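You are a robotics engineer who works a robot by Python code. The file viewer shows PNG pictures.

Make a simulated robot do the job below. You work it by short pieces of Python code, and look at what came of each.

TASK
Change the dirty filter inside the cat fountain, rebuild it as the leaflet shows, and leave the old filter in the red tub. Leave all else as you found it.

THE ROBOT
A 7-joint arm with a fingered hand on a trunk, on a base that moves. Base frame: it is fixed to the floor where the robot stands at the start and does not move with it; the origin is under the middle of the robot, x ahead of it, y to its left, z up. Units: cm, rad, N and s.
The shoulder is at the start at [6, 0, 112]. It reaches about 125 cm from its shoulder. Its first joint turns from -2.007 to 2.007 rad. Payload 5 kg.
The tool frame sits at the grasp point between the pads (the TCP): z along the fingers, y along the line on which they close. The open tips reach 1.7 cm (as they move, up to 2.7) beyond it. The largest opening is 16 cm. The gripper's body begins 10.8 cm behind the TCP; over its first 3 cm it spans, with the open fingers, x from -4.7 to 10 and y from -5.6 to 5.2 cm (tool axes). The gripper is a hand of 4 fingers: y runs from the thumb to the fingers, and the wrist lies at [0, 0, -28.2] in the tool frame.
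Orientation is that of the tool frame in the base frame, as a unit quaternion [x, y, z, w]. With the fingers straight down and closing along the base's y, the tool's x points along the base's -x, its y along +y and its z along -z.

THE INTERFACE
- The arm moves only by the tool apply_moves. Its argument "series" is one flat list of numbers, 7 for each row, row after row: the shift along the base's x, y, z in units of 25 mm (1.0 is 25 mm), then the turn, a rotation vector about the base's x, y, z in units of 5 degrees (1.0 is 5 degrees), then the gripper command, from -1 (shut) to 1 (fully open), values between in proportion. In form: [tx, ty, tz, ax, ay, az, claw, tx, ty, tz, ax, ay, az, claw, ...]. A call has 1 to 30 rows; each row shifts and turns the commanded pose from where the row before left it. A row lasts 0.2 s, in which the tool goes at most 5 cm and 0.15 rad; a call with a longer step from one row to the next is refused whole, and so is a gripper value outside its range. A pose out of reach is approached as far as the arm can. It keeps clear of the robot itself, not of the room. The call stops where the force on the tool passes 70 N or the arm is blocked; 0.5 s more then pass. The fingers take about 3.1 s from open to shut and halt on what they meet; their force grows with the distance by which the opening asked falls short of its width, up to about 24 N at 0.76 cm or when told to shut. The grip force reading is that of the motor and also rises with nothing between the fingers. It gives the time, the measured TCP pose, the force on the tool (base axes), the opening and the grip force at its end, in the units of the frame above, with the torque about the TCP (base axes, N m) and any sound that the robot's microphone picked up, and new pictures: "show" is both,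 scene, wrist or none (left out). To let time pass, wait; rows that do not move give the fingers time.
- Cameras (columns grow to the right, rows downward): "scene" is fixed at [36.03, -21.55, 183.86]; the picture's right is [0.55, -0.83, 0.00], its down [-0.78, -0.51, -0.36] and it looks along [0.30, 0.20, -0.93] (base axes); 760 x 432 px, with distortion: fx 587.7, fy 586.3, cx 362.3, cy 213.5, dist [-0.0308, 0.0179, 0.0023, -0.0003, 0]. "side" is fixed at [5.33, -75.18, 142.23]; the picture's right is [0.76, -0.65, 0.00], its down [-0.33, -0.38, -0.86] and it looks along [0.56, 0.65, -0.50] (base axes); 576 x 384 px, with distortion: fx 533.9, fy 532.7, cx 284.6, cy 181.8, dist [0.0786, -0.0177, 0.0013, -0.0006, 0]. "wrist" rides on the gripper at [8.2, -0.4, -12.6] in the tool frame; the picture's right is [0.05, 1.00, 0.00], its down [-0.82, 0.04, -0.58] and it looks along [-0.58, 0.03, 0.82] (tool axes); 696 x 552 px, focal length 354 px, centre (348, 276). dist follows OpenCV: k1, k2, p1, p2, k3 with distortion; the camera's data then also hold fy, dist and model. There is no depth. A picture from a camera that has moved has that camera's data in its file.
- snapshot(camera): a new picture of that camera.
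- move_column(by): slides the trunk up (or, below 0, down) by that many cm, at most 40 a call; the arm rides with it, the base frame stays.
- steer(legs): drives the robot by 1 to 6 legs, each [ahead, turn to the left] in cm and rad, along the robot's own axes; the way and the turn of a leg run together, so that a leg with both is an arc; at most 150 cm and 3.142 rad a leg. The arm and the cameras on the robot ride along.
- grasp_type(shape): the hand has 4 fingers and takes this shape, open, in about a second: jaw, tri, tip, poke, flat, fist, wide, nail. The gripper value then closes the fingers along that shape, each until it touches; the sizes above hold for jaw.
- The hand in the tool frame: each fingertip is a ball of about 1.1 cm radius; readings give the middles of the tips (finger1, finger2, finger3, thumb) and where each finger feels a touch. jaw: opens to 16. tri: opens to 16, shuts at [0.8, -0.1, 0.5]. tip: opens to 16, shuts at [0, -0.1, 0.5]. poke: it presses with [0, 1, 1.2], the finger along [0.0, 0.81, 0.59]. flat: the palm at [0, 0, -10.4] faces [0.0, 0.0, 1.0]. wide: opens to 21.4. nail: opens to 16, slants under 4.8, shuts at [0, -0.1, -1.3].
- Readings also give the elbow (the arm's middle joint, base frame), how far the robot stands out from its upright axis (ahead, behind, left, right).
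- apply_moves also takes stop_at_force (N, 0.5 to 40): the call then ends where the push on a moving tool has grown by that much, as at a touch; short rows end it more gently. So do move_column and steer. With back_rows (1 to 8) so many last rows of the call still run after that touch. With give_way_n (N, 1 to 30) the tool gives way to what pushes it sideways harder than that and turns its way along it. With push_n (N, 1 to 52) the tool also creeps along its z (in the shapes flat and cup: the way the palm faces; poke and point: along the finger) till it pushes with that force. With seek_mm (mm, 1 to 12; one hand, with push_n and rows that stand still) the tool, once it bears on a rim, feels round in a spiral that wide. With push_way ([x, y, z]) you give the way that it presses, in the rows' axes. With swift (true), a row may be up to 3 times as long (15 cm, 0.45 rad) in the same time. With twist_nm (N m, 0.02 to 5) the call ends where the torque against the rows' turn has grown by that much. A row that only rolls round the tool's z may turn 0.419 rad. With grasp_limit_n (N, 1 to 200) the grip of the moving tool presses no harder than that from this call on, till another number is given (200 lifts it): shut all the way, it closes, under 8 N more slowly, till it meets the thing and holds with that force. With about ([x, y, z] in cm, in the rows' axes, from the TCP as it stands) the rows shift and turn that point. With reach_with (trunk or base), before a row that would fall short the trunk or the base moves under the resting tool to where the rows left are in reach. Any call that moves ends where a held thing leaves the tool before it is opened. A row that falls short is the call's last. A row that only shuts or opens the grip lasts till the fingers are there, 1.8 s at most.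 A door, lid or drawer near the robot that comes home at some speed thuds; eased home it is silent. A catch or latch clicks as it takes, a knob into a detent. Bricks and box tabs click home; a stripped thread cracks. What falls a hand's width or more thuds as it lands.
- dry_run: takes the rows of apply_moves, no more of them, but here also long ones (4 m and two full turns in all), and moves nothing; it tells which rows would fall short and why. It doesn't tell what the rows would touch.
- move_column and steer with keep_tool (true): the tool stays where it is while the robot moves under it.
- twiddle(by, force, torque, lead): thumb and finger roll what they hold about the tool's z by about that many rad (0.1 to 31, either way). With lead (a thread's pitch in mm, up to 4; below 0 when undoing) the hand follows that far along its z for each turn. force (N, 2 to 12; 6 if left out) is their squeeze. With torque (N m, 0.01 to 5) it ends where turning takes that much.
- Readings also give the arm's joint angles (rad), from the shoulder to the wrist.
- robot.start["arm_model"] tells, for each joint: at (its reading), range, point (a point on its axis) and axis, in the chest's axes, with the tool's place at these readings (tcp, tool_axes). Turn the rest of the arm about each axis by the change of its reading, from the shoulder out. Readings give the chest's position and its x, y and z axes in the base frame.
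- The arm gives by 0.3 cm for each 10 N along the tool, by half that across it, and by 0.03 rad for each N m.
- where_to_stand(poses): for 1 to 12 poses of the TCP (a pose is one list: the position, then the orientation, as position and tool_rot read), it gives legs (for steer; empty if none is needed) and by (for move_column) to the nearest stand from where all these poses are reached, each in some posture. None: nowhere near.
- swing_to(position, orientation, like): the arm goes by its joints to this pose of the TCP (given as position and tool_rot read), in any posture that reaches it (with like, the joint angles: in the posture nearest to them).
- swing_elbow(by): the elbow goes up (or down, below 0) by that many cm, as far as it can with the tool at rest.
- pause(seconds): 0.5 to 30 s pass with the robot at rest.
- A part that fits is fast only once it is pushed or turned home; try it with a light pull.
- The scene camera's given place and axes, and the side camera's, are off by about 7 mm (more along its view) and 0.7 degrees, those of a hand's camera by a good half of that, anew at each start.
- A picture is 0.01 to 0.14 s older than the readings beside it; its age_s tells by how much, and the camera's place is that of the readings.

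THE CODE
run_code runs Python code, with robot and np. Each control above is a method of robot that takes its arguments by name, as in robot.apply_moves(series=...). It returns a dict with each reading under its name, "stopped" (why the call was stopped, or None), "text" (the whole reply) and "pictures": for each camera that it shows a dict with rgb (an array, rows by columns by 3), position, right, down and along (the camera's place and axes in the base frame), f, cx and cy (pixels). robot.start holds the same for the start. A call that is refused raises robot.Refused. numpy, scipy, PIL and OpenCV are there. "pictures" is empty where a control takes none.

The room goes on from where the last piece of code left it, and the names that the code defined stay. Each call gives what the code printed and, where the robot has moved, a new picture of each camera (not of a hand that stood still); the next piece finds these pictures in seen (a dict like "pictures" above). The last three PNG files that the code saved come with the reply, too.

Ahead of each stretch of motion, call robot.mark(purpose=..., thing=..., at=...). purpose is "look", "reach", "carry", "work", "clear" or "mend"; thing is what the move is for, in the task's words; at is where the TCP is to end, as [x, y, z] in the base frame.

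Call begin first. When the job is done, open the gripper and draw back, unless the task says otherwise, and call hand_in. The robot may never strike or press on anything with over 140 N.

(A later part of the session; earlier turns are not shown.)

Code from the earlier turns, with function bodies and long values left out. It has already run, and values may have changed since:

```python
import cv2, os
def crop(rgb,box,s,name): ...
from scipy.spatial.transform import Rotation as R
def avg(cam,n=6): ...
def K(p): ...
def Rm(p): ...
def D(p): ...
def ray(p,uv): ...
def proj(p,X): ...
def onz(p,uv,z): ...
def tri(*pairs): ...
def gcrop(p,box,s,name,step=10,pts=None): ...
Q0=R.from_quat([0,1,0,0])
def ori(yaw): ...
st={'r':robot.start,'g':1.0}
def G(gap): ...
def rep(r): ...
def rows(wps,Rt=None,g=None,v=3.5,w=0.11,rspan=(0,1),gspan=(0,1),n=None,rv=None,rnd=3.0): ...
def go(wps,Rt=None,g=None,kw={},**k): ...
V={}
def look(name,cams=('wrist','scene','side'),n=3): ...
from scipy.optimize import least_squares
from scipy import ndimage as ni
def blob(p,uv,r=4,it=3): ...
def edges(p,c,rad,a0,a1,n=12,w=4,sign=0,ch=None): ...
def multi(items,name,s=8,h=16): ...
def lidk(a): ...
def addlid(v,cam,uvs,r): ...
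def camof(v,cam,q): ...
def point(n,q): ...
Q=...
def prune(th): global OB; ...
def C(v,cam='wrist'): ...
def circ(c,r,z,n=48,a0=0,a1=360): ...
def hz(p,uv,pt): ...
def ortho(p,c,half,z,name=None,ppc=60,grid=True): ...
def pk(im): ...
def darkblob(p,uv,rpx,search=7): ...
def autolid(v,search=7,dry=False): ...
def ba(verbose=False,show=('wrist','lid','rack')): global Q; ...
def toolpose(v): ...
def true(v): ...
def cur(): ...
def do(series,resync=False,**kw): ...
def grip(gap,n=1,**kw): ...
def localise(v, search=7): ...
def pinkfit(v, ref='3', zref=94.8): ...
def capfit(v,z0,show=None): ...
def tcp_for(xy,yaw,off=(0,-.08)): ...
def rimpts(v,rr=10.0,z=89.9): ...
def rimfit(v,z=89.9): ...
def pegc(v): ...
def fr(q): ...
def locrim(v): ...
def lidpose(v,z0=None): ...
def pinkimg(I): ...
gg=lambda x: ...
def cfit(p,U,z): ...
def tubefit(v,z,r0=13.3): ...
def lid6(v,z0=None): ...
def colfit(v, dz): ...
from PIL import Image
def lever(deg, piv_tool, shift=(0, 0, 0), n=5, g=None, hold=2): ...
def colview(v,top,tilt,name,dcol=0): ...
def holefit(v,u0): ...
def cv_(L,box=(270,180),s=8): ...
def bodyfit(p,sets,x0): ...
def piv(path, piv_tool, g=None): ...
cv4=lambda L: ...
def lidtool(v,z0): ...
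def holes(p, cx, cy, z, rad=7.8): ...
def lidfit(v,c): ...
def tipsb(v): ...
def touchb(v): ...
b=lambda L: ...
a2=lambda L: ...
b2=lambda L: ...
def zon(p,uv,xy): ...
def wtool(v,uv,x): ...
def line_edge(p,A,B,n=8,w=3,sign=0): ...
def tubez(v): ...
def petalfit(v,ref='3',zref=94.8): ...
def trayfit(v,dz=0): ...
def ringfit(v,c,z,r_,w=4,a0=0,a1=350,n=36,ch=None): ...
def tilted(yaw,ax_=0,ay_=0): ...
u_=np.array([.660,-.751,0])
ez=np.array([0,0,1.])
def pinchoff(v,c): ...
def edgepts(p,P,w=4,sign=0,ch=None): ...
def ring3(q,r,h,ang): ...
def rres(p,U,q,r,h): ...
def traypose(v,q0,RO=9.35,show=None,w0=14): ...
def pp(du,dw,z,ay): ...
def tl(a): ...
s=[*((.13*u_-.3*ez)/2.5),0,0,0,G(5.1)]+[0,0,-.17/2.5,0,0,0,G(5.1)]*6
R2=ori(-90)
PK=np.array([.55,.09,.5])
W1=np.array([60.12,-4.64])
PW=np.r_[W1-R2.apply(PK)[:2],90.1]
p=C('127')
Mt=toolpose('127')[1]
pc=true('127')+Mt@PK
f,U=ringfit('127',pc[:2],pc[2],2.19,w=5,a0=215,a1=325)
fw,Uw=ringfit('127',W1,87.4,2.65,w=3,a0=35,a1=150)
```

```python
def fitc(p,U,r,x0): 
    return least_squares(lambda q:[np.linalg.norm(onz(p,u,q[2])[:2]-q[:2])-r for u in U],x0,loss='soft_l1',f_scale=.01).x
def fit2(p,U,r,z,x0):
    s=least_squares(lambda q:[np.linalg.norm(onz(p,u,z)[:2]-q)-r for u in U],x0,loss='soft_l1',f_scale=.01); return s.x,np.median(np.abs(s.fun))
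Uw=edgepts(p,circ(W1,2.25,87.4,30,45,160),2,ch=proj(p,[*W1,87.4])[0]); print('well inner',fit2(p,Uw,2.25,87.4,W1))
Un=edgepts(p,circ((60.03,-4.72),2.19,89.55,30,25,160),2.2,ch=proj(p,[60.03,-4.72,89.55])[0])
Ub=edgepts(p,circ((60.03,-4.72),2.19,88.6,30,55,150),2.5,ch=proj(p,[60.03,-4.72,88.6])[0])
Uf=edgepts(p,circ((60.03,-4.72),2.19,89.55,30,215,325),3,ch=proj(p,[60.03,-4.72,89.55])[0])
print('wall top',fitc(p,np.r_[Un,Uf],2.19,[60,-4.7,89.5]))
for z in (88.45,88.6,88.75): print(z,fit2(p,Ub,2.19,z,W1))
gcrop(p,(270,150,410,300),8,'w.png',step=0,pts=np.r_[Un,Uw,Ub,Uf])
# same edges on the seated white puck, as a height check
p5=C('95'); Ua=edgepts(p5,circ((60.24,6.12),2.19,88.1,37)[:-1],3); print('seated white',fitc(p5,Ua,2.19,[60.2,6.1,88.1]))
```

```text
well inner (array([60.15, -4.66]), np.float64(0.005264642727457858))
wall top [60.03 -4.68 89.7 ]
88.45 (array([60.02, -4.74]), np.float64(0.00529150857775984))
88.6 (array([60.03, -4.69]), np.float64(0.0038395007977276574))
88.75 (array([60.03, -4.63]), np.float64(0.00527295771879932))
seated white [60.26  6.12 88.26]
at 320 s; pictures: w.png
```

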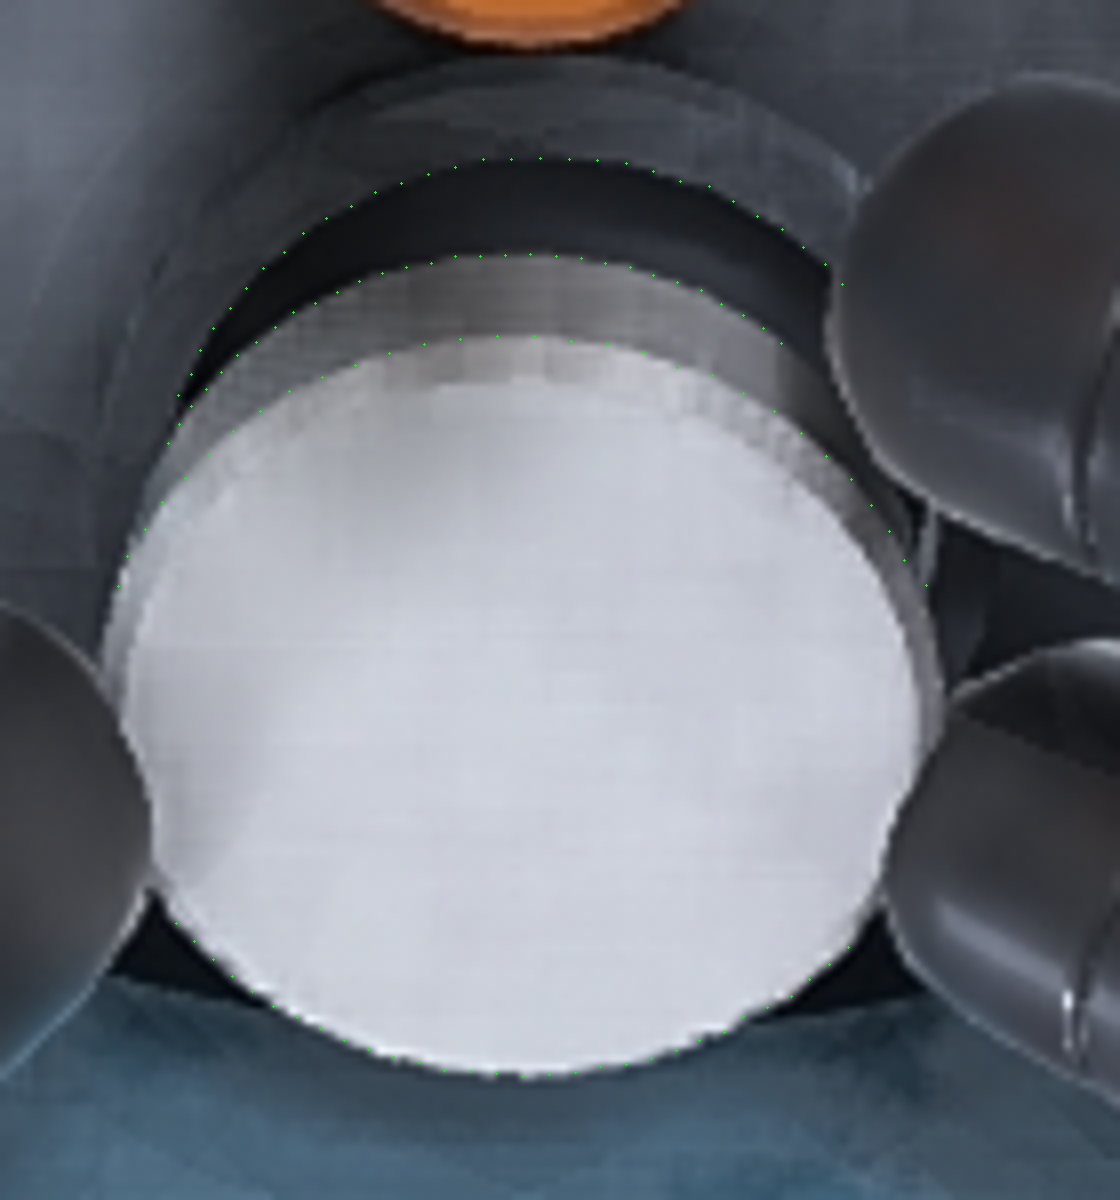

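```python
st['p']=true('127')
s=[.12/2.5,.02/2.5,-.3/2.5,0,0,0,-1,0,0,-.3/2.5,0,0,0,-1]+[0,0,-.17/2.5,0,0,0,-1]*7
do(s,stop_at_force=2.0)
look('128'); print(locrim('128'),st['p']); print(tipsb('128'),touchb('128'))
p=C('128'); z=true('128')[2]-.48; uc=proj(p,[60.15,-4.66,z])[0]
Un=edgepts(p,circ((60.15,-4.66),2.19,z,30,25,160),2.5,ch=uc); Uf=edgepts(p,circ((60.15,-4.66),2.19,z,30,215,325),3,ch=uc)
print('wall top',fitc(p,np.r_[Un,Uf],2.19,[60,-4.7,z]))
gcrop(p,(270,150,410,300),8,'w.png',step=0,pts=np.r_[Un,Uf])
```

```text
t 322.7 pos [60.07, -5.25, 88.75] rot [  0.25  -0.38 -90.16] F [0.1, 0.0, 0.1] T [0.0, 0.02, -0.03] gap 3.62 gf 5.3 stop stopped in row 9: the force on the tool changed by as much as was asked; the commanded pose now lies on the row's line, as far along as the tool got
    fingertips: [[3.06, 2.38, 0.47], [0.02, 3.04, 0.64], [-3.02, 10.0, 0.18], [0.0, -3.06, 0.39]]
    touch: [-, [0.18, 2.22, 0.75], -, [0.26, -2.22, 0.69]]
    joints allow a turn about the tool's z of: [4.014, -3.84]
    stopped in row 9: the force on the tool changed by as much as was asked; the commanded pose now lies on the row's line, as far along as the tool got
    est [60.07 -5.25 88.75] read-est [0. 0. 0.]
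[60.11 -5.16 88.75] [60.07 -5.25 88.75]
[[62.5  -2.11 88.28]
 [63.16 -5.15 88.12]
 [70.1  -8.21 88.63]
 [57.05 -5.15 88.34]] [None, array([62.34, -4.99, 88.01]), None, array([57.9 , -4.89, 88.04])]
wall top [60.11 -4.8  87.93]
at 323 s; pictures: scene, wrist, side, w.png
```

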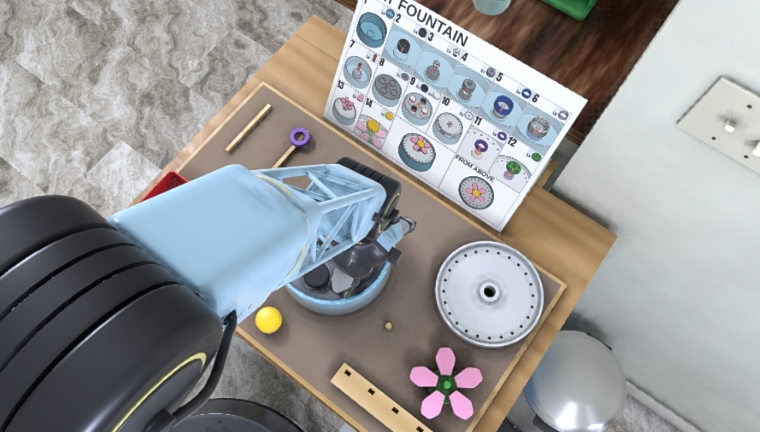

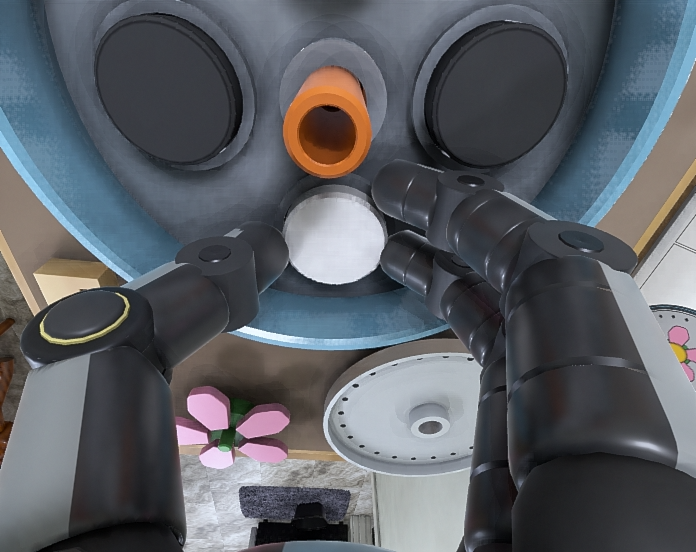

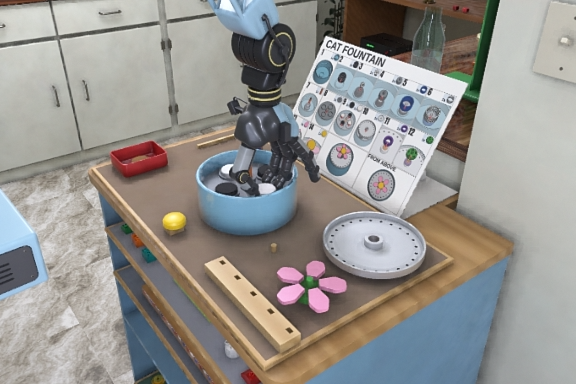

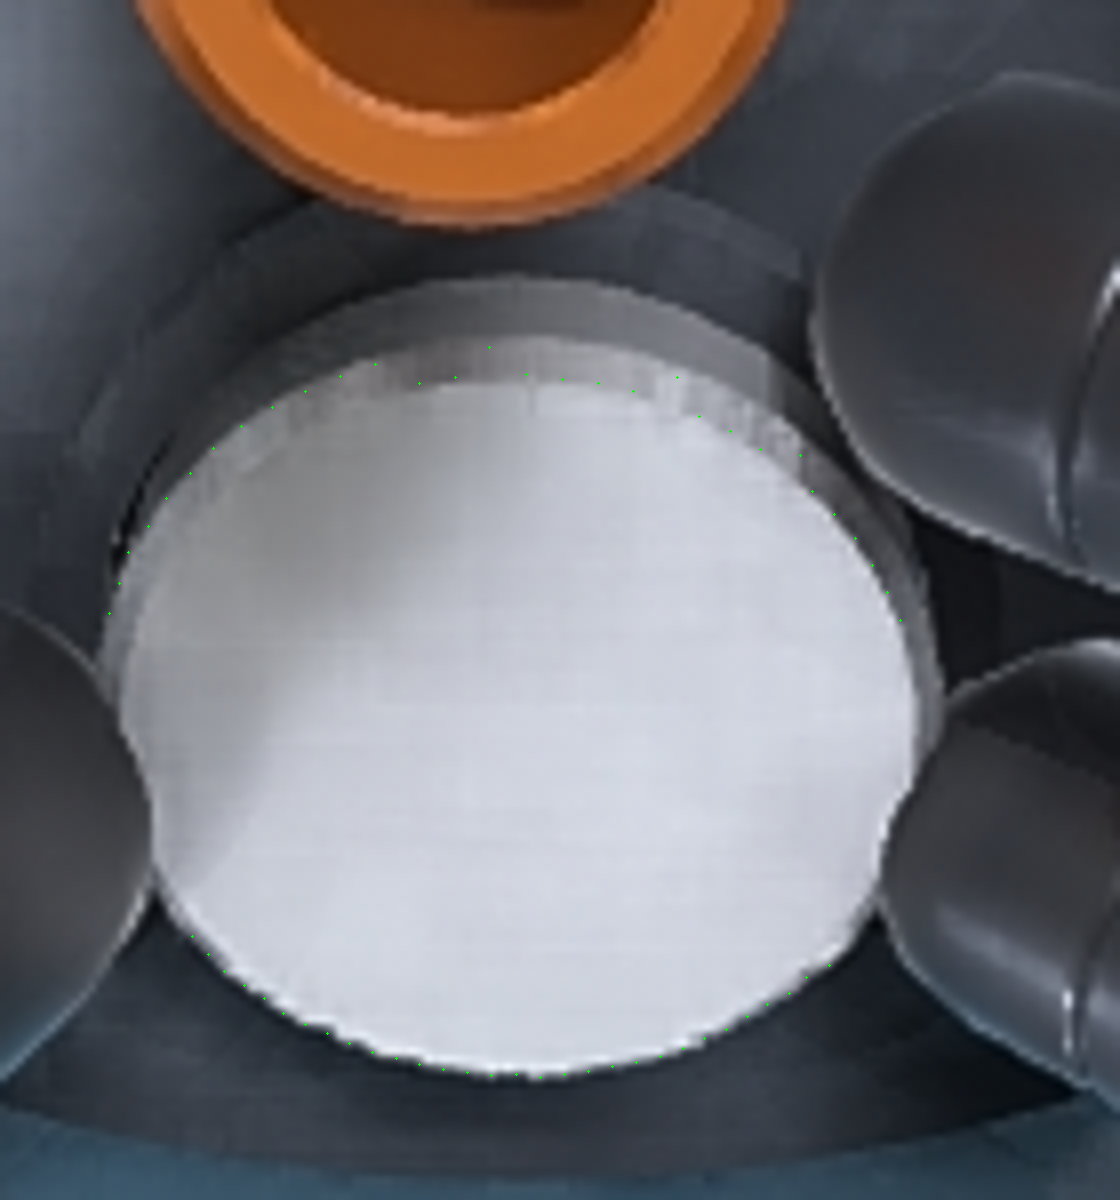

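```python
for k,v in V.items():
    r=v.get('r')
    if r is None: continue
    if r.get('shape') in ('nail','tip'):
        print(k,r['t'],r['shape'],np.round(r['position'],1),'gap',r['finger_gap'],'gf',r['grasp_force'],r['fingertips'],[None if t is None else 1 for t in r.get('touch',[])])
```

```text
gf 24.2 [[2.94, 9.5, 0.41], [0.02, 2.82, -1.15], [-3.06, 9.53, 0.42], [0.05, -2.93, -1.27]] [None, 1, None, 1]
15 32.0 nail [44.3  4.  82.9] gap 3.33 gf 8.6 [[2.99, 9.35, 0.48], [-0.02, 2.86, -1.14], [-3.06, 9.53, 0.42], [0.06, -2.95, -1.42]] [None, 1, None, 1]
16 36.4 nail [59.9  0.8 97.5] gap 2.75 gf 0.0 [[3.01, 12.55, -1.57], [-0.09, 2.37, -1.23], [-3.0, 12.33, -1.49], [0.02, -2.75, -1.38]] []
17 38.6 nail [60.   1.  94.8] gap 1.72 gf 0.0 [[3.0, 12.23, -1.24], [-0.06, 1.91, -1.18], [-2.92, 12.52, -1.52], [0.02, -2.06, -1.51]] []
18 40.3 nail [60.   0.8 94.7] gap 0.64 gf 7.3 [[3.03, 10.98, -0.2], [0.04, 1.31, -1.16], [-2.98, 10.78, -0.27], [-0.05, -1.7, -1.4]] [None, 1, None, 1]
19 42.1 nail [60.   0.9 94.6] gap 0.7 gf 6.7 [[3.0, 9.54, 0.47], [0.04, 1.31, -1.16], [-2.97, 9.57, 0.48], [0.04, -1.63, -1.5]] [None, 1, None, 1]
20 43.9 nail [59.9  0.8 94.9] gap 0.37 gf 23.5 [[3.0, 9.54, 0.47], [-0.02, 1.14, -1.1], [-3.01, 9.54, 0.38], [0.01, -1.55, -1.42]] [None, 1, None, 1]
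21_0 45.0 nail [59.8  0.7 95.3] gap 0.19 gf 24.0 [[3.0, 9.54, 0.47], [0.05, 1.1, -1.2], [-3.01, 9.54, 0.38], [0.01, -1.54, -1.37]] [None, 1, None, 1]
21_1 46.1 nail [59.8  0.7 95.6] gap 0.12 gf 24.2 [[3.0, 9.54, 0.47], [-0.03, 1.16, -1.09], [-3.01, 9.54, 0.38], [0.01, -1.54, -1.37]] [None, 1, None, 1]
21_2 47.2 nail [60.   0.8 96.2] gap 0.12 gf 24.5 [[3.0, 9.54, 0.47], [-0.03, 1.16, -1.09], [-3.01, 9.54, 0.38], [0.01, -1.54, -1.37]] [None, 1, None, 1]
22 49.0 nail [59.9  0.7 95.6] gap 0.12 gf 23.7 [[3.0, 9.54, 0.47], [-0.03, 1.16, -1.09], [-3.01, 9.54, 0.38], [0.01, -1.54, -1.37]] [None, 1, None, 1]
23 52.3 nail [60.2  0.9 95. ] gap 0.13 gf 23.3 [[3.0, 9.54, 0.47], [-0.03, 1.16, -1.09], [-3.01, 9.54, 0.38], [0.01, -1.54, -1.37]] [None, 1, None, 1]
24 55.0 nail [60.   0.9 95. ] gap 0.27 gf 23.5 [[3.0, 9.54, 0.47], [-0.04, 1.15, -1.21], [-3.01, 9.54, 0.38], [0.01, -1.54, -1.37]] [None, 1, None, 1]
25 56.5 nail [60.   0.9 94.8] gap 0.46 gf 24.0 [[3.0, 9.54, 0.47], [-0.02, 1.1, -1.32], [-3.01, 9.54, 0.38], [0.04, -1.46, -1.47]] [None, 1, None, 1]
26 58.4 nail [60.   0.9 95.1] gap 0.23 gf 24.1 [[3.0, 9.54, 0.47], [0.02, 1.05, -1.2], [-3.01, 9.54, 0.38], [0.01, -1.43, -1.3]] [None, 1, None, 1]
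27 59.9 nail [60.1  0.9 95.3] gap 0.23 gf 24.0 [[3.0, 9.54, 0.47], [0.02, 1.05, -1.2], [-3.01, 9.54, 0.38], [0.01, -1.43, -1.3]] [None, 1, None, 1]
28 62.1 nail [60.2  1.4 95.2] gap 0.18 gf 23.9 [[3.0, 9.54, 0.47], [0.03, 1.05, -1.12], [-3.01, 9.54, 0.38], [0.01, -1.43, -1.3]] [None, 1, None, 1]
29 63.4 nail [60.2  1.5 95.2] gap 0.17 gf 24.2 [[3.0, 9.54, 0.47], [0.03, 1.05, -1.12], [-3.01, 9.54, 0.38], [0.01, -1.43, -1.3]] [None, 1, None, 1]
30 65.2 nail [60.3  1.6 95.5] gap 0.14 gf 23.7 [[3.0, 9.54, 0.47], [0.03, 1.05, -1.12], [-3.01, 9.54, 0.38], [0.01, -1.43, -1.3]] [None, 1, None, 1]
31 67.3 nail [60.1  1.  98.2] gap 0.11 gf 24.4 [[3.0, 9.54, 0.47], [0.03, 1.05, -1.12], [-3.01, 9.54, 0.38], [0.01, -1.43, -1.3]] [None, 1, None, 1]
32 72.7 nail [ 51.6 -26.9  84.1] gap 0.15 gf 24.0 [[3.0, 9.54, 0.47], [-0.06, 1.01, -1.13], [-3.01, 9.54, 0.38], [-0.01, -1.63, -1.38]] [None, 1, None, 1]
33 77.7 nail [59.8  0.8 94.3] gap 4.01 gf 0.0 [[3.07, 12.43, -1.45], [-0.06, 3.21, -1.13], [-3.02, 12.6, -1.48], [0.0, -3.37, -1.4]] []
34 79.9 nail [59.9  0.9 90.6] gap 4.01 gf 0.1 [[3.07, 12.43, -1.45], [-0.06, 3.21, -1.13], [-3.02, 12.6, -1.48], [0.0, -3.37, -1.4]] []
35 81.6 nail [60.   0.9 90.5] gap 2.86 gf 16.6 [[2.97, 10.23, 0.13], [0.01, 2.52, -1.19], [-3.02, 10.28, 0.03], [-0.02, -2.83, -1.38]] [None, 1, None, 1]
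36 83.2 nail [60.   0.5 90.7] gap 2.85 gf 14.0 [[2.96, 9.55, 0.44], [0.01, 2.52, -1.19], [-2.96, 9.55, 0.55], [-0.04, -2.71, -1.4]] [None, 1, None, 1]
37 84.6 nail [59.9  0.4 90.8] gap 2.84 gf 13.7 [[2.96, 9.55, 0.44], [0.0, 2.5, -1.01], [-2.96, 9.55, 0.55], [-0.04, -2.71, -1.4]] [None, 1, None, 1]
38 85.9 nail [59.8  0.3 91.2] gap 2.79 gf 10.9 [[2.96, 9.55, 0.44], [0.0, 2.5, -1.01], [-2.96, 9.55, 0.55], [-0.04, -2.71, -1.4]] [None, 1, None, 1]
39 87.3 nail [59.8  0.3 91.8] gap 2.58 gf 23.8 [[2.96, 9.55, 0.44], [0.0, 2.5, -1.01], [-2.95, 9.46, 0.41], [0.05, -2.57, -1.44]] [None, 1, None, 1]
40 88.8 nail [60.   0.6 91.7] gap 2.51 gf 24.1 [[2.96, 9.55, 0.44], [0.0, 2.5, -1.01], [-2.95, 9.46, 0.41], [0.01, -2.61, -1.26]] [None, 1, None, 1]
41 91.2 nail [60.2  0.7 91.3] gap 2.61 gf 24.0 [[2.96, 9.55, 0.44], [0.01, 2.5, -0.95], [-2.95, 9.46, 0.41], [-0.06, -2.58, -1.42]] [None, 1, None, 1]
42 93.3 nail [60.1  0.4 91.3] gap 2.52 gf 24.2 [[2.96, 9.55, 0.44], [0.01, 2.5, -0.95], [-2.95, 9.46, 0.41], [-0.06, -2.58, -1.42]] [None, 1, None, 1]
43 94.3 nail [60.1  0.4 91.3] gap 2.45 gf 24.1 [[2.99, 9.51, 0.58], [0.0, 2.4, -1.15], [-2.95, 9.46, 0.41], [-0.04, -2.64, -1.33]] [None, 1, None, 1]
44 95.1 nail [59.9  0.8 91.8] gap 2.38 gf 23.7 [[2.99, 9.51, 0.58], [-0.02, 2.46, -0.96], [-2.95, 9.46, 0.41], [-0.04, -2.64, -1.33]] [None, 1, None, 1]
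45 96.6 nail [59.9  0.8 91.8] gap 2.39 gf 24.4 [[2.99, 9.51, 0.58], [-0.02, 2.46, -0.96], [-2.95, 9.46, 0.41], [-0.04, -2.64, -1.33]] [None, 1, None, 1]
46 97.5 nail [60.   0.7 91.5] gap 2.38 gf 24.1 [[2.99, 9.51, 0.58], [-0.02, 2.46, -0.96], [-2.95, 9.46, 0.41], [-0.04, -2.64, -1.33]] [None, 1, None, 1]
47 99.3 nail [60.   0.7 90.9] gap 2.49 gf 24.0 [[2.99, 9.51, 0.58], [-0.02, 2.46, -0.96], [-2.95, 9.46, 0.41], [-0.04, -2.64, -1.33]] [None, 1, None, 1]
48 106.8 tip [60.   1.  93.5] gap 4.62 gf 0.1 [[2.98, 12.35, -1.5], [0.05, 3.17, 0.6], [-3.05, 12.14, -1.25], [0.02, -3.54, 0.43]] []
71 173.7 nail [60.   0.6 91.2] gap 3.93 gf 0.1 [[3.02, 12.52, -1.48], [-0.03, 2.97, -1.24], [-3.02, 12.5, -1.47], [0.04, -3.26, -1.47]] []
72 175.4 nail [60.   0.7 89.4] gap 3.93 gf 0.1 [[3.02, 12.52, -1.48], [-0.03, 2.97, -1.24], [-3.02, 12.5, -1.47], [0.04, -3.26, -1.47]] []
73 177.8 nail [59.8  0.9 91.7] gap 2.62 gf 23.7 [[3.0, 9.94, 0.15], [0.03, 2.31, -1.22], [-3.03, 10.0, 0.25], [0.08, -2.78, -1.48]] [1, 1, 1, 1]
74 181.9 nail [ 69.  -25.4  83.4] gap 2.57 gf 23.6 [[3.0, 9.94, 0.15], [-0.05, 2.15, -1.22], [-2.99, 9.91, 0.31], [0.08, -2.78, -1.48]] [1, 1, 1, 1]
75 183.6 nail [ 69.1 -25.3  82.3] gap 2.61 gf 24.0 [[2.97, 9.83, 0.3], [-0.05, 2.15, -1.22], [-2.99, 9.91, 0.31], [0.08, -2.78, -1.48]] [1, 1, 1, 1]
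76 190.2 nail [59.9  0.6 93.4] gap 2.63 gf 0.1 [[2.91, 12.42, -1.39], [0.05, 2.42, -1.11], [-3.0, 12.47, -1.45], [-0.02, -2.58, -1.4]] []
77 194.6 nail [60.   0.8 91.8] gap 1.13 gf 23.6 [[2.98, 9.73, 0.31], [-0.06, 1.53, -1.24], [-3.0, 10.23, -0.02], [0.0, -1.91, -1.35]] [None, 1, None, 1]
78 199.0 nail [60.1  0.9 92.1] gap 0.98 gf 24.1 [[3.01, 9.46, 0.46], [-0.06, 1.55, -1.13], [-2.98, 9.54, 0.49], [0.0, -1.91, -1.35]] [None, 1, None, 1]
790 200.1 nail [60.1  0.9 92.2] gap 0.98 gf 24.4 [[3.01, 9.46, 0.46], [-0.02, 1.49, -1.15], [-2.98, 9.54, 0.49], [0.0, -1.91, -1.35]] [None, 1, None, 1]
791 201.2 nail [60.1  1.  92.3] gap 1.01 gf 23.7 [[3.01, 9.46, 0.46], [-0.02, 1.49, -1.15], [-2.98, 9.54, 0.49], [0.0, -1.91, -1.35]] [None, 1, None, 1]
80 203.3 nail [60.2  0.9 91.7] gap 1.49 gf 23.5 [[3.01, 9.46, 0.46], [-0.04, 1.58, -1.35], [-2.98, 9.54, 0.49], [-0.03, -1.98, -1.55]] [None, 1, None, 1]
81 206.8 nail [60.   0.9 92.4] gap 0.98 gf 24.2 [[3.01, 9.46, 0.46], [0.01, 1.5, -1.21], [-2.98, 9.54, 0.49], [0.0, -1.93, -1.45]] [None, 1, None, 1]
82 208.3 nail [60.   0.9 93.7] gap 0.93 gf 23.5 [[3.01, 9.46, 0.46], [0.01, 1.5, -1.21], [-2.98, 9.54, 0.49], [0.0, -1.93, -1.45]] [None, 1, None, 1]
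83 210.0 nail [60.   0.9 92.3] gap 0.94 gf 23.9 [[3.01, 9.46, 0.46], [-0.01, 1.52, -1.13], [-2.98, 9.54, 0.49], [0.0, -1.93, -1.45]] [None, 1, None, 1]
84 211.7 nail [60.2  0.8 91.9] gap 1.23 gf 24.0 [[3.01, 9.46, 0.46], [-0.03, 1.53, -1.18], [-2.98, 9.54, 0.49], [0.03, -1.97, -1.47]] [None, 1, None, 1]
85 213.4 nail [60.   0.8 92.4] gap 0.97 gf 23.7 [[3.01, 9.46, 0.46], [-0.03, 1.53, -1.18], [-2.98, 9.54, 0.49], [0.06, -1.99, -1.38]] [None, 1, None, 1]
86 217.2 nail [60.   0.7 92. ] gap 1.01 gf 23.9 [[3.01, 9.46, 0.46], [-0.03, 1.53, -1.18], [-2.98, 9.54, 0.49], [0.06, -1.99, -1.38]] [None, 1, None, 1]
at 323 s; pictures: none, as the robot has not moved
```

```python
robot.mark(purpose='clear',thing='new filter',at=[60.1,-5.2,93.0])
R3=ori(-6); LC=np.array([69.07,-25.48]); PL=np.r_[tcp_for(LC,-6,(0,-.1)),88.5]
s1=[0,0,.12/2.5,0,0,0,G(4.6),0,0,.5/2.5,0,0,0,G(4.7)]
sv=dict(st); st['p']=st['p']+.62*ez; st['g']=G(4.7)
s2=rows([(60.1,-5.4,95.5),(65,-17,95.5),PL],R3,G(10),v=3.6,rnd=2.5,rspan=(.22,1),gspan=(.3,1),w=.135)
st.update(sv); print(len(s1+s2)//7); print(robot.dry_run(series=s1+s2)['text'][:200])
robot.mark(purpose='reach',thing='lid',at=[float(PL[0]),float(PL[1]),82.3])
do(s1+s2,grasp_limit_n=200)
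rep(robot.grasp_type(shape='nail')); st['g']=1
look('129'); Q['v129']=np.zeros(6); print(true('129'),st['p'])
print(lidfit('129',[69.07,-25.48,82.42]))
Image.fromarray(V['129']['wrist']['rgb']).resize((1392,1104),Image.BICUBIC).save('w.png')
gcrop(C('129','side'),(190,135,310,240),9,'a.png',step=0); gcrop(C('129','scene'),(265,180,400,315),7,'b.png',step=0)
for v in ('71','72','73','75'): print(v,true(v),V[v]['r']['touch'] if 'touch' in V[v]['r'] else None)
```

```text
21
every row is in reach
fingertips at the last pose, as now bent (base frame): [[66.4, -22.7, 88.0], [69.4, -22.4, 87.9], [73.2, -15.7, 88.3], [68.8, -28.4, 88.1]]
t 327.4 pos [69.0, -25.33, 88.49] rot [ 0.23  0.11 -6.19] F [0.2, -0.9, 0.2] T [0.0, -0.01, 0.0] gap 9.67 gf 0.1 stop None
    fingertips: [[2.98, 5.97, 0.58], [0.07, 5.96, 0.75], [-2.97, 12.28, -1.28], [0.0, -6.14, 0.4]]
    joints allow a turn about the tool's z of: [5.585, -1.92]
    est [ 69.08 -25.38  88.5 ] read-est [-0.08  0.05 -0.01]
t 328.3 pos [69.0, -25.33, 88.52] rot [ 0.23  0.   -6.19] F [0.1, -1.1, 0.1] T [-0.02, -0.03, 0.01] gap 15.97 gf 0.0 stop None
    fingertips: [[2.96, 12.1, -1.22], [0.01, 8.98, 0.65], [-2.97, 12.28, -1.28], [0.06, -9.19, 0.44]]
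[ 69.08 -25.39  88.47] [ 69.08 -25.38  88.5 ]
(array([ 69.12, -25.57,  82.46]), array([-0.27, -0.13]), -0.0, 24, 0.06)
71 [59.96  0.55 91.29] None
72 [60.01  0.67 89.36] None
73 [59.74  0.83 91.68] [[2.81, 8.73, -1.03], [-0.21, 1.5, -1.04], [-2.82, 8.65, -1.04], [0.22, -1.84, -1.43]]
75 [ 69.03 -25.27  82.33] [[2.81, 8.6, -0.83], [-0.09, 1.56, -1.21], [-2.81, 8.72, -0.9], [0.27, -1.82, -1.34]]
at 328 s; pictures: scene, wrist, side, w.png, a.png, b.png
```

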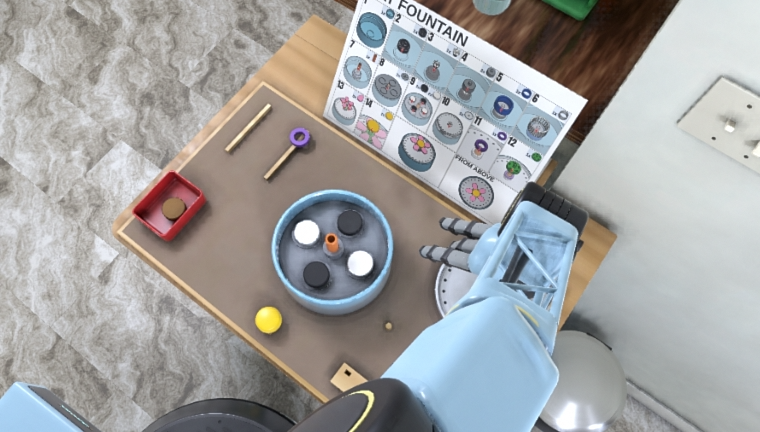

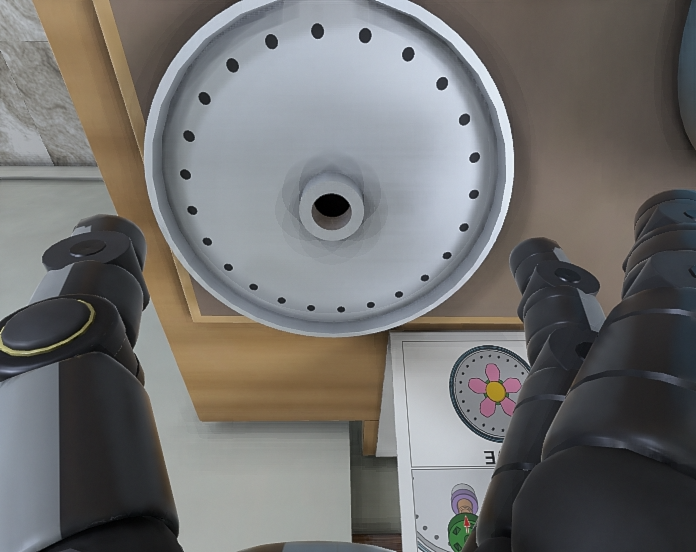

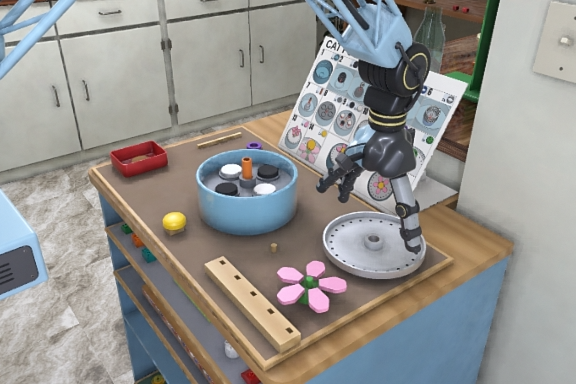

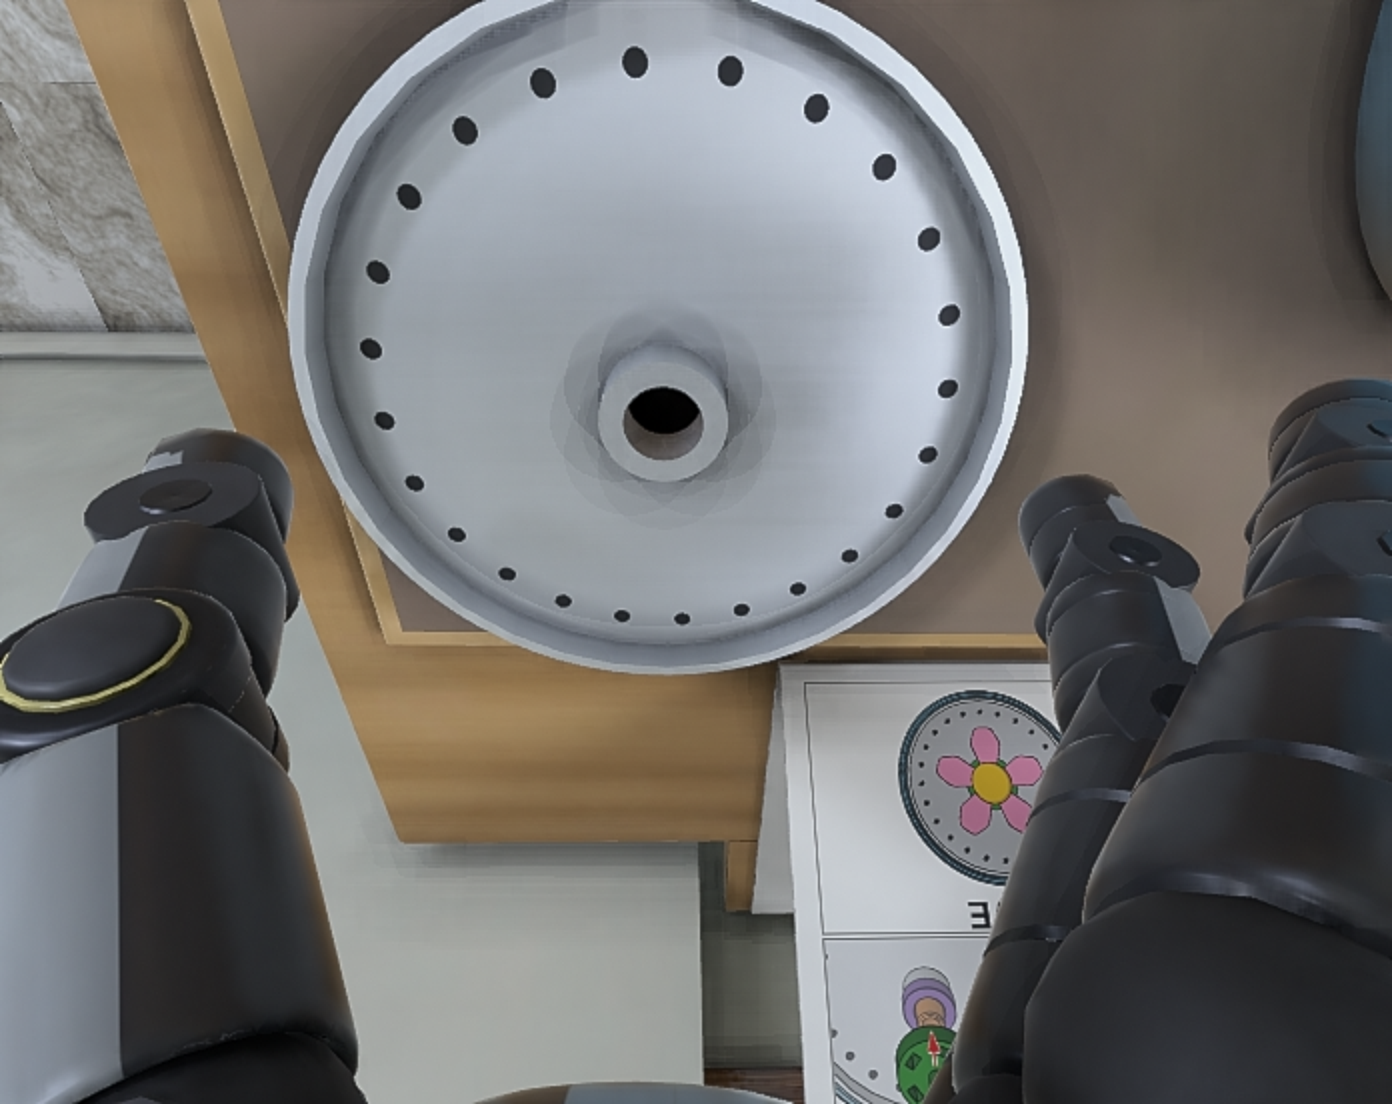

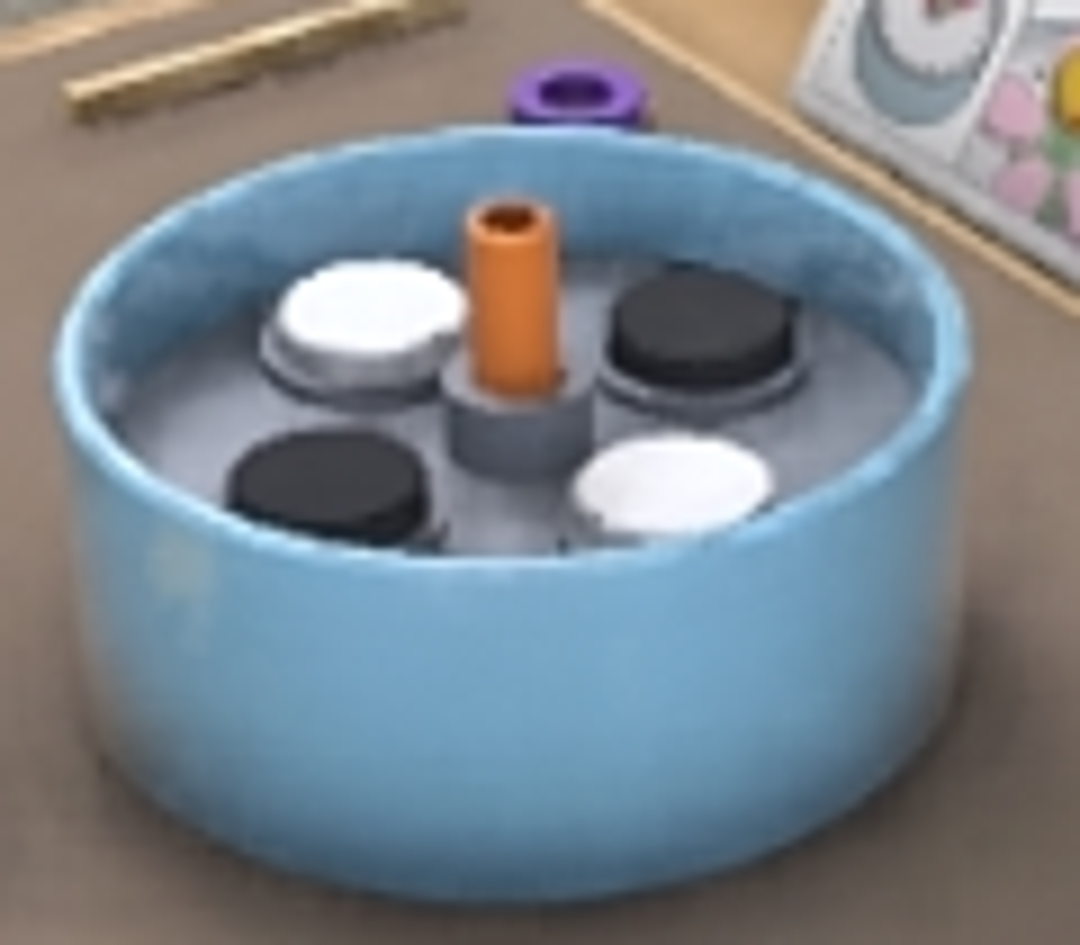

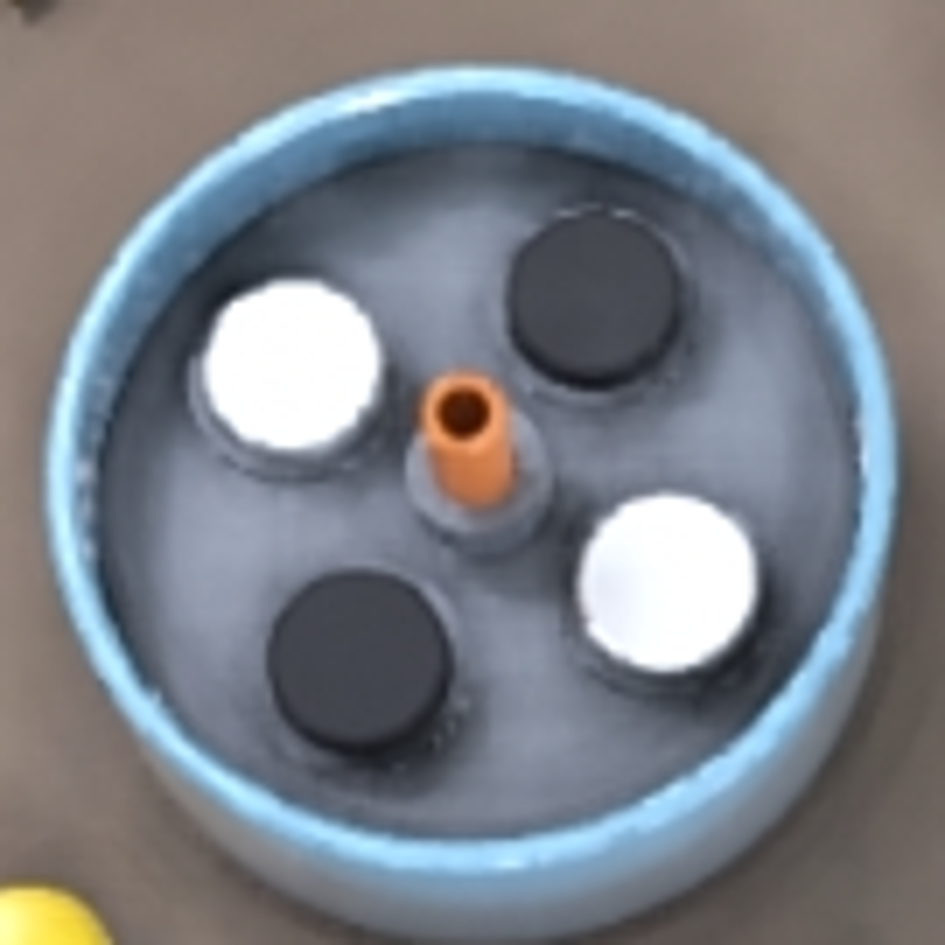

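```python
def blob(p,c,z,thr=200):
    u=proj(p,[c[0],c[1],z])[0]; g=p['rgb'].astype(float).min(2); x0,y0=int(u[0]),int(u[1]); h=18
    s=cv2.resize(g[y0-h:y0+h,x0-h:x0+h],None,fx=8,fy=8,interpolation=cv2.INTER_CUBIC); t=s[h*8,h*8]*.88
    lab,n=ni.label(s>t); m=lab==lab[h*8,h*8]; yy,xx=ni.center_of_mass(m); return np.array([x0-h+(xx+.5)/8-.5,y0-h+(yy+.5)/8-.5])
for nm,c in (('new',(60.15,-4.66)),('old white',(59.65,6.1))):
    a,b=C('129','scene'),C('129','side'); ua,ub=blob(a,c,88.3),blob(b,c,88.3)
    O1,d1=ray(a,ua); O2,d2=ray(b,ub); t=np.linalg.lstsq(np.c_[d1,-d2],O2-O1,rcond=None)[0]; print(nm,O1+t[0]*d1,O2+t[1]*d2)
for v in ('72','73','74','75'):
    r=V[v]['r']; print(v,r['position'],(R.from_quat(r['tool_rot'])*Q0.inv()).as_rotvec(degrees=True),r['wrist_force'])
    try:
        Mt=toolpose(v)[1]; c_=true(v)+Mt@np.array([0,-.2,0]); lf=lidfit(v,[c_[0],c_[1],89.05 if v=='72' else c_[2]+.1]); print('  ',lf,Mt.T@(lf[0]-true(v)),Mt.T@R.from_rotvec([*lf[1],0],degrees=True).apply([0,0,1]))
    except Exception as e: print(e)
gcrop(C('74'),(0,0,696,552),2,'w.png',step=0)
```

```text
new [60.13 -4.75 88.31] [60.15 -4.76 88.31]
old white [59.76  6.01 88.24] [59.77  6.01 88.24]
72 [60.03, 0.7, 89.37] [ 0.57  0.   -3.9 ] [0.0, 0.2, -0.3]
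   (array([59.98,  0.59, 89.06]), array([-0.  ,  0.57]), 4.8, 20, 0.05) [ 0.02 -0.08  0.3 ] [-0.01  0.01 -1.  ]
73 [59.77, 0.89, 91.72] [ 0.46 -0.11 -5.5 ] [0.8, 0.0, -1.4]
   (array([59.76,  0.69, 91.86]), array([-0.92,  0.72]), 0.7, 20, 0.06) [-0.03 -0.14 -0.18] [-0.01  0.02 -1.  ]
74 [69.05, -25.36, 83.42] [ 3.21  0.   -5.62] [0.0, 0.0, -1.5]
   (array([ 69.03, -25.47,  83.61]), array([1.85, 0.73]), 0.3, 21, 0.05) [-0.03 -0.18 -0.18] [-0.01  0.03 -1.  ]
75 [69.08, -25.28, 82.34] [ 3.56  0.23 -5.62] [0.5, 0.5, 0.2]
   (array([ 69.07, -25.48,  82.52]), array([ 1.14, -0.1 ]), 0.1, 20, 0.05) [-0.05 -0.18 -0.2 ] [ 0.01  0.04 -1.  ]
at 328 s; pictures: w.png
```

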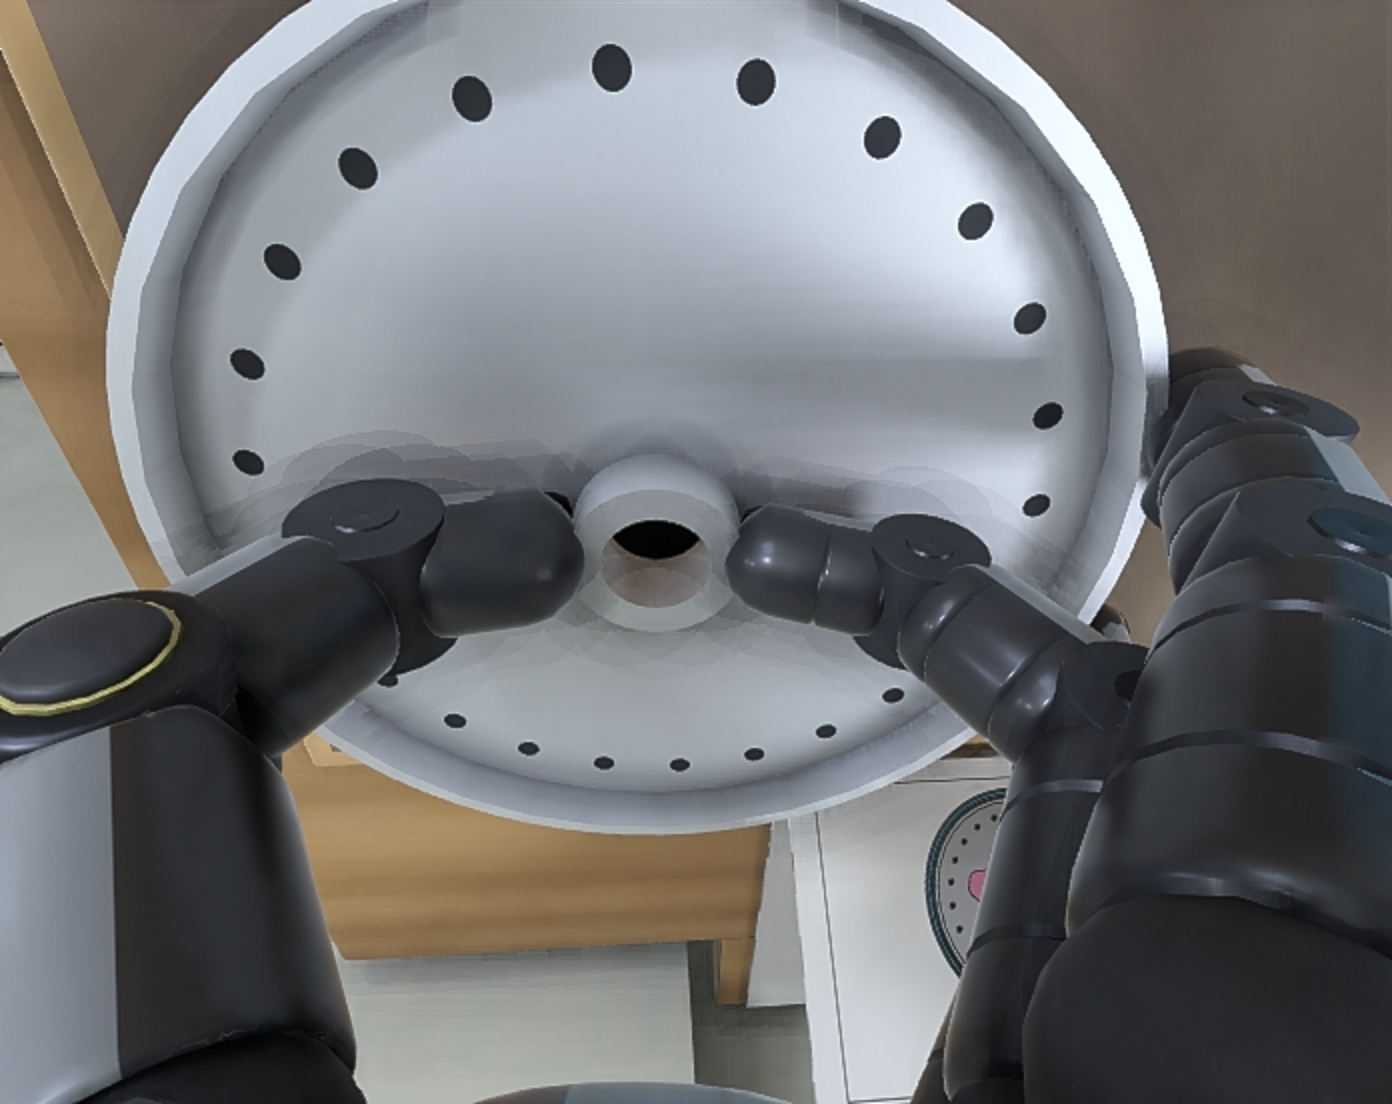

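```python
st['p']=true('129'); LC=np.array([69.12,-25.57]); PL=np.r_[tcp_for(LC,-6,(0,-.12)),83.0]
go([PL],R3,G(3.95),n=14,gspan=(0,.85))
look('130'); Q['v130']=np.zeros(6); print(true('130'),st['p'])
lf=lidfit('130',[*LC,82.46]); Mt=toolpose('130')[1]; print(lf,Mt.T@(lf[0]-true('130')),V['130']['r']['fingertips'])
Image.fromarray(V['130']['wrist']['rgb']).resize((1392,1104),Image.BICUBIC).save('w.png')
```

```text
t 332.2 pos [69.19, -25.61, 82.83] rot [ 0.23  0.   -6.19] F [-0.3, -0.6, 0.4] T [-0.01, -0.02, 0.0] gap 4.47 gf 6.5 stop None
    fingertips: [[3.06, 12.54, -1.46], [0.03, 2.95, -1.22], [-3.03, 12.01, -1.09], [-0.05, -3.51, -1.4]]
    joints allow a turn about the tool's z of: [5.585, -1.92]
    est [ 69.13 -25.45  83.  ] read-est [ 0.06 -0.16 -0.17]
[ 69.22 -25.56  82.9 ] [ 69.13 -25.45  83.  ]
(array([ 69.14, -25.56,  82.41]), array([-0.26, -0.11]), 0.0, 20, 0.04) [ 0.08 -0.    0.5 ] [[3.06, 12.54, -1.46], [0.03, 2.95, -1.22], [-3.03, 12.01, -1.09], [-0.05, -3.51, -1.4]]
at 332 s; pictures: scene, wrist, side, w.png
```

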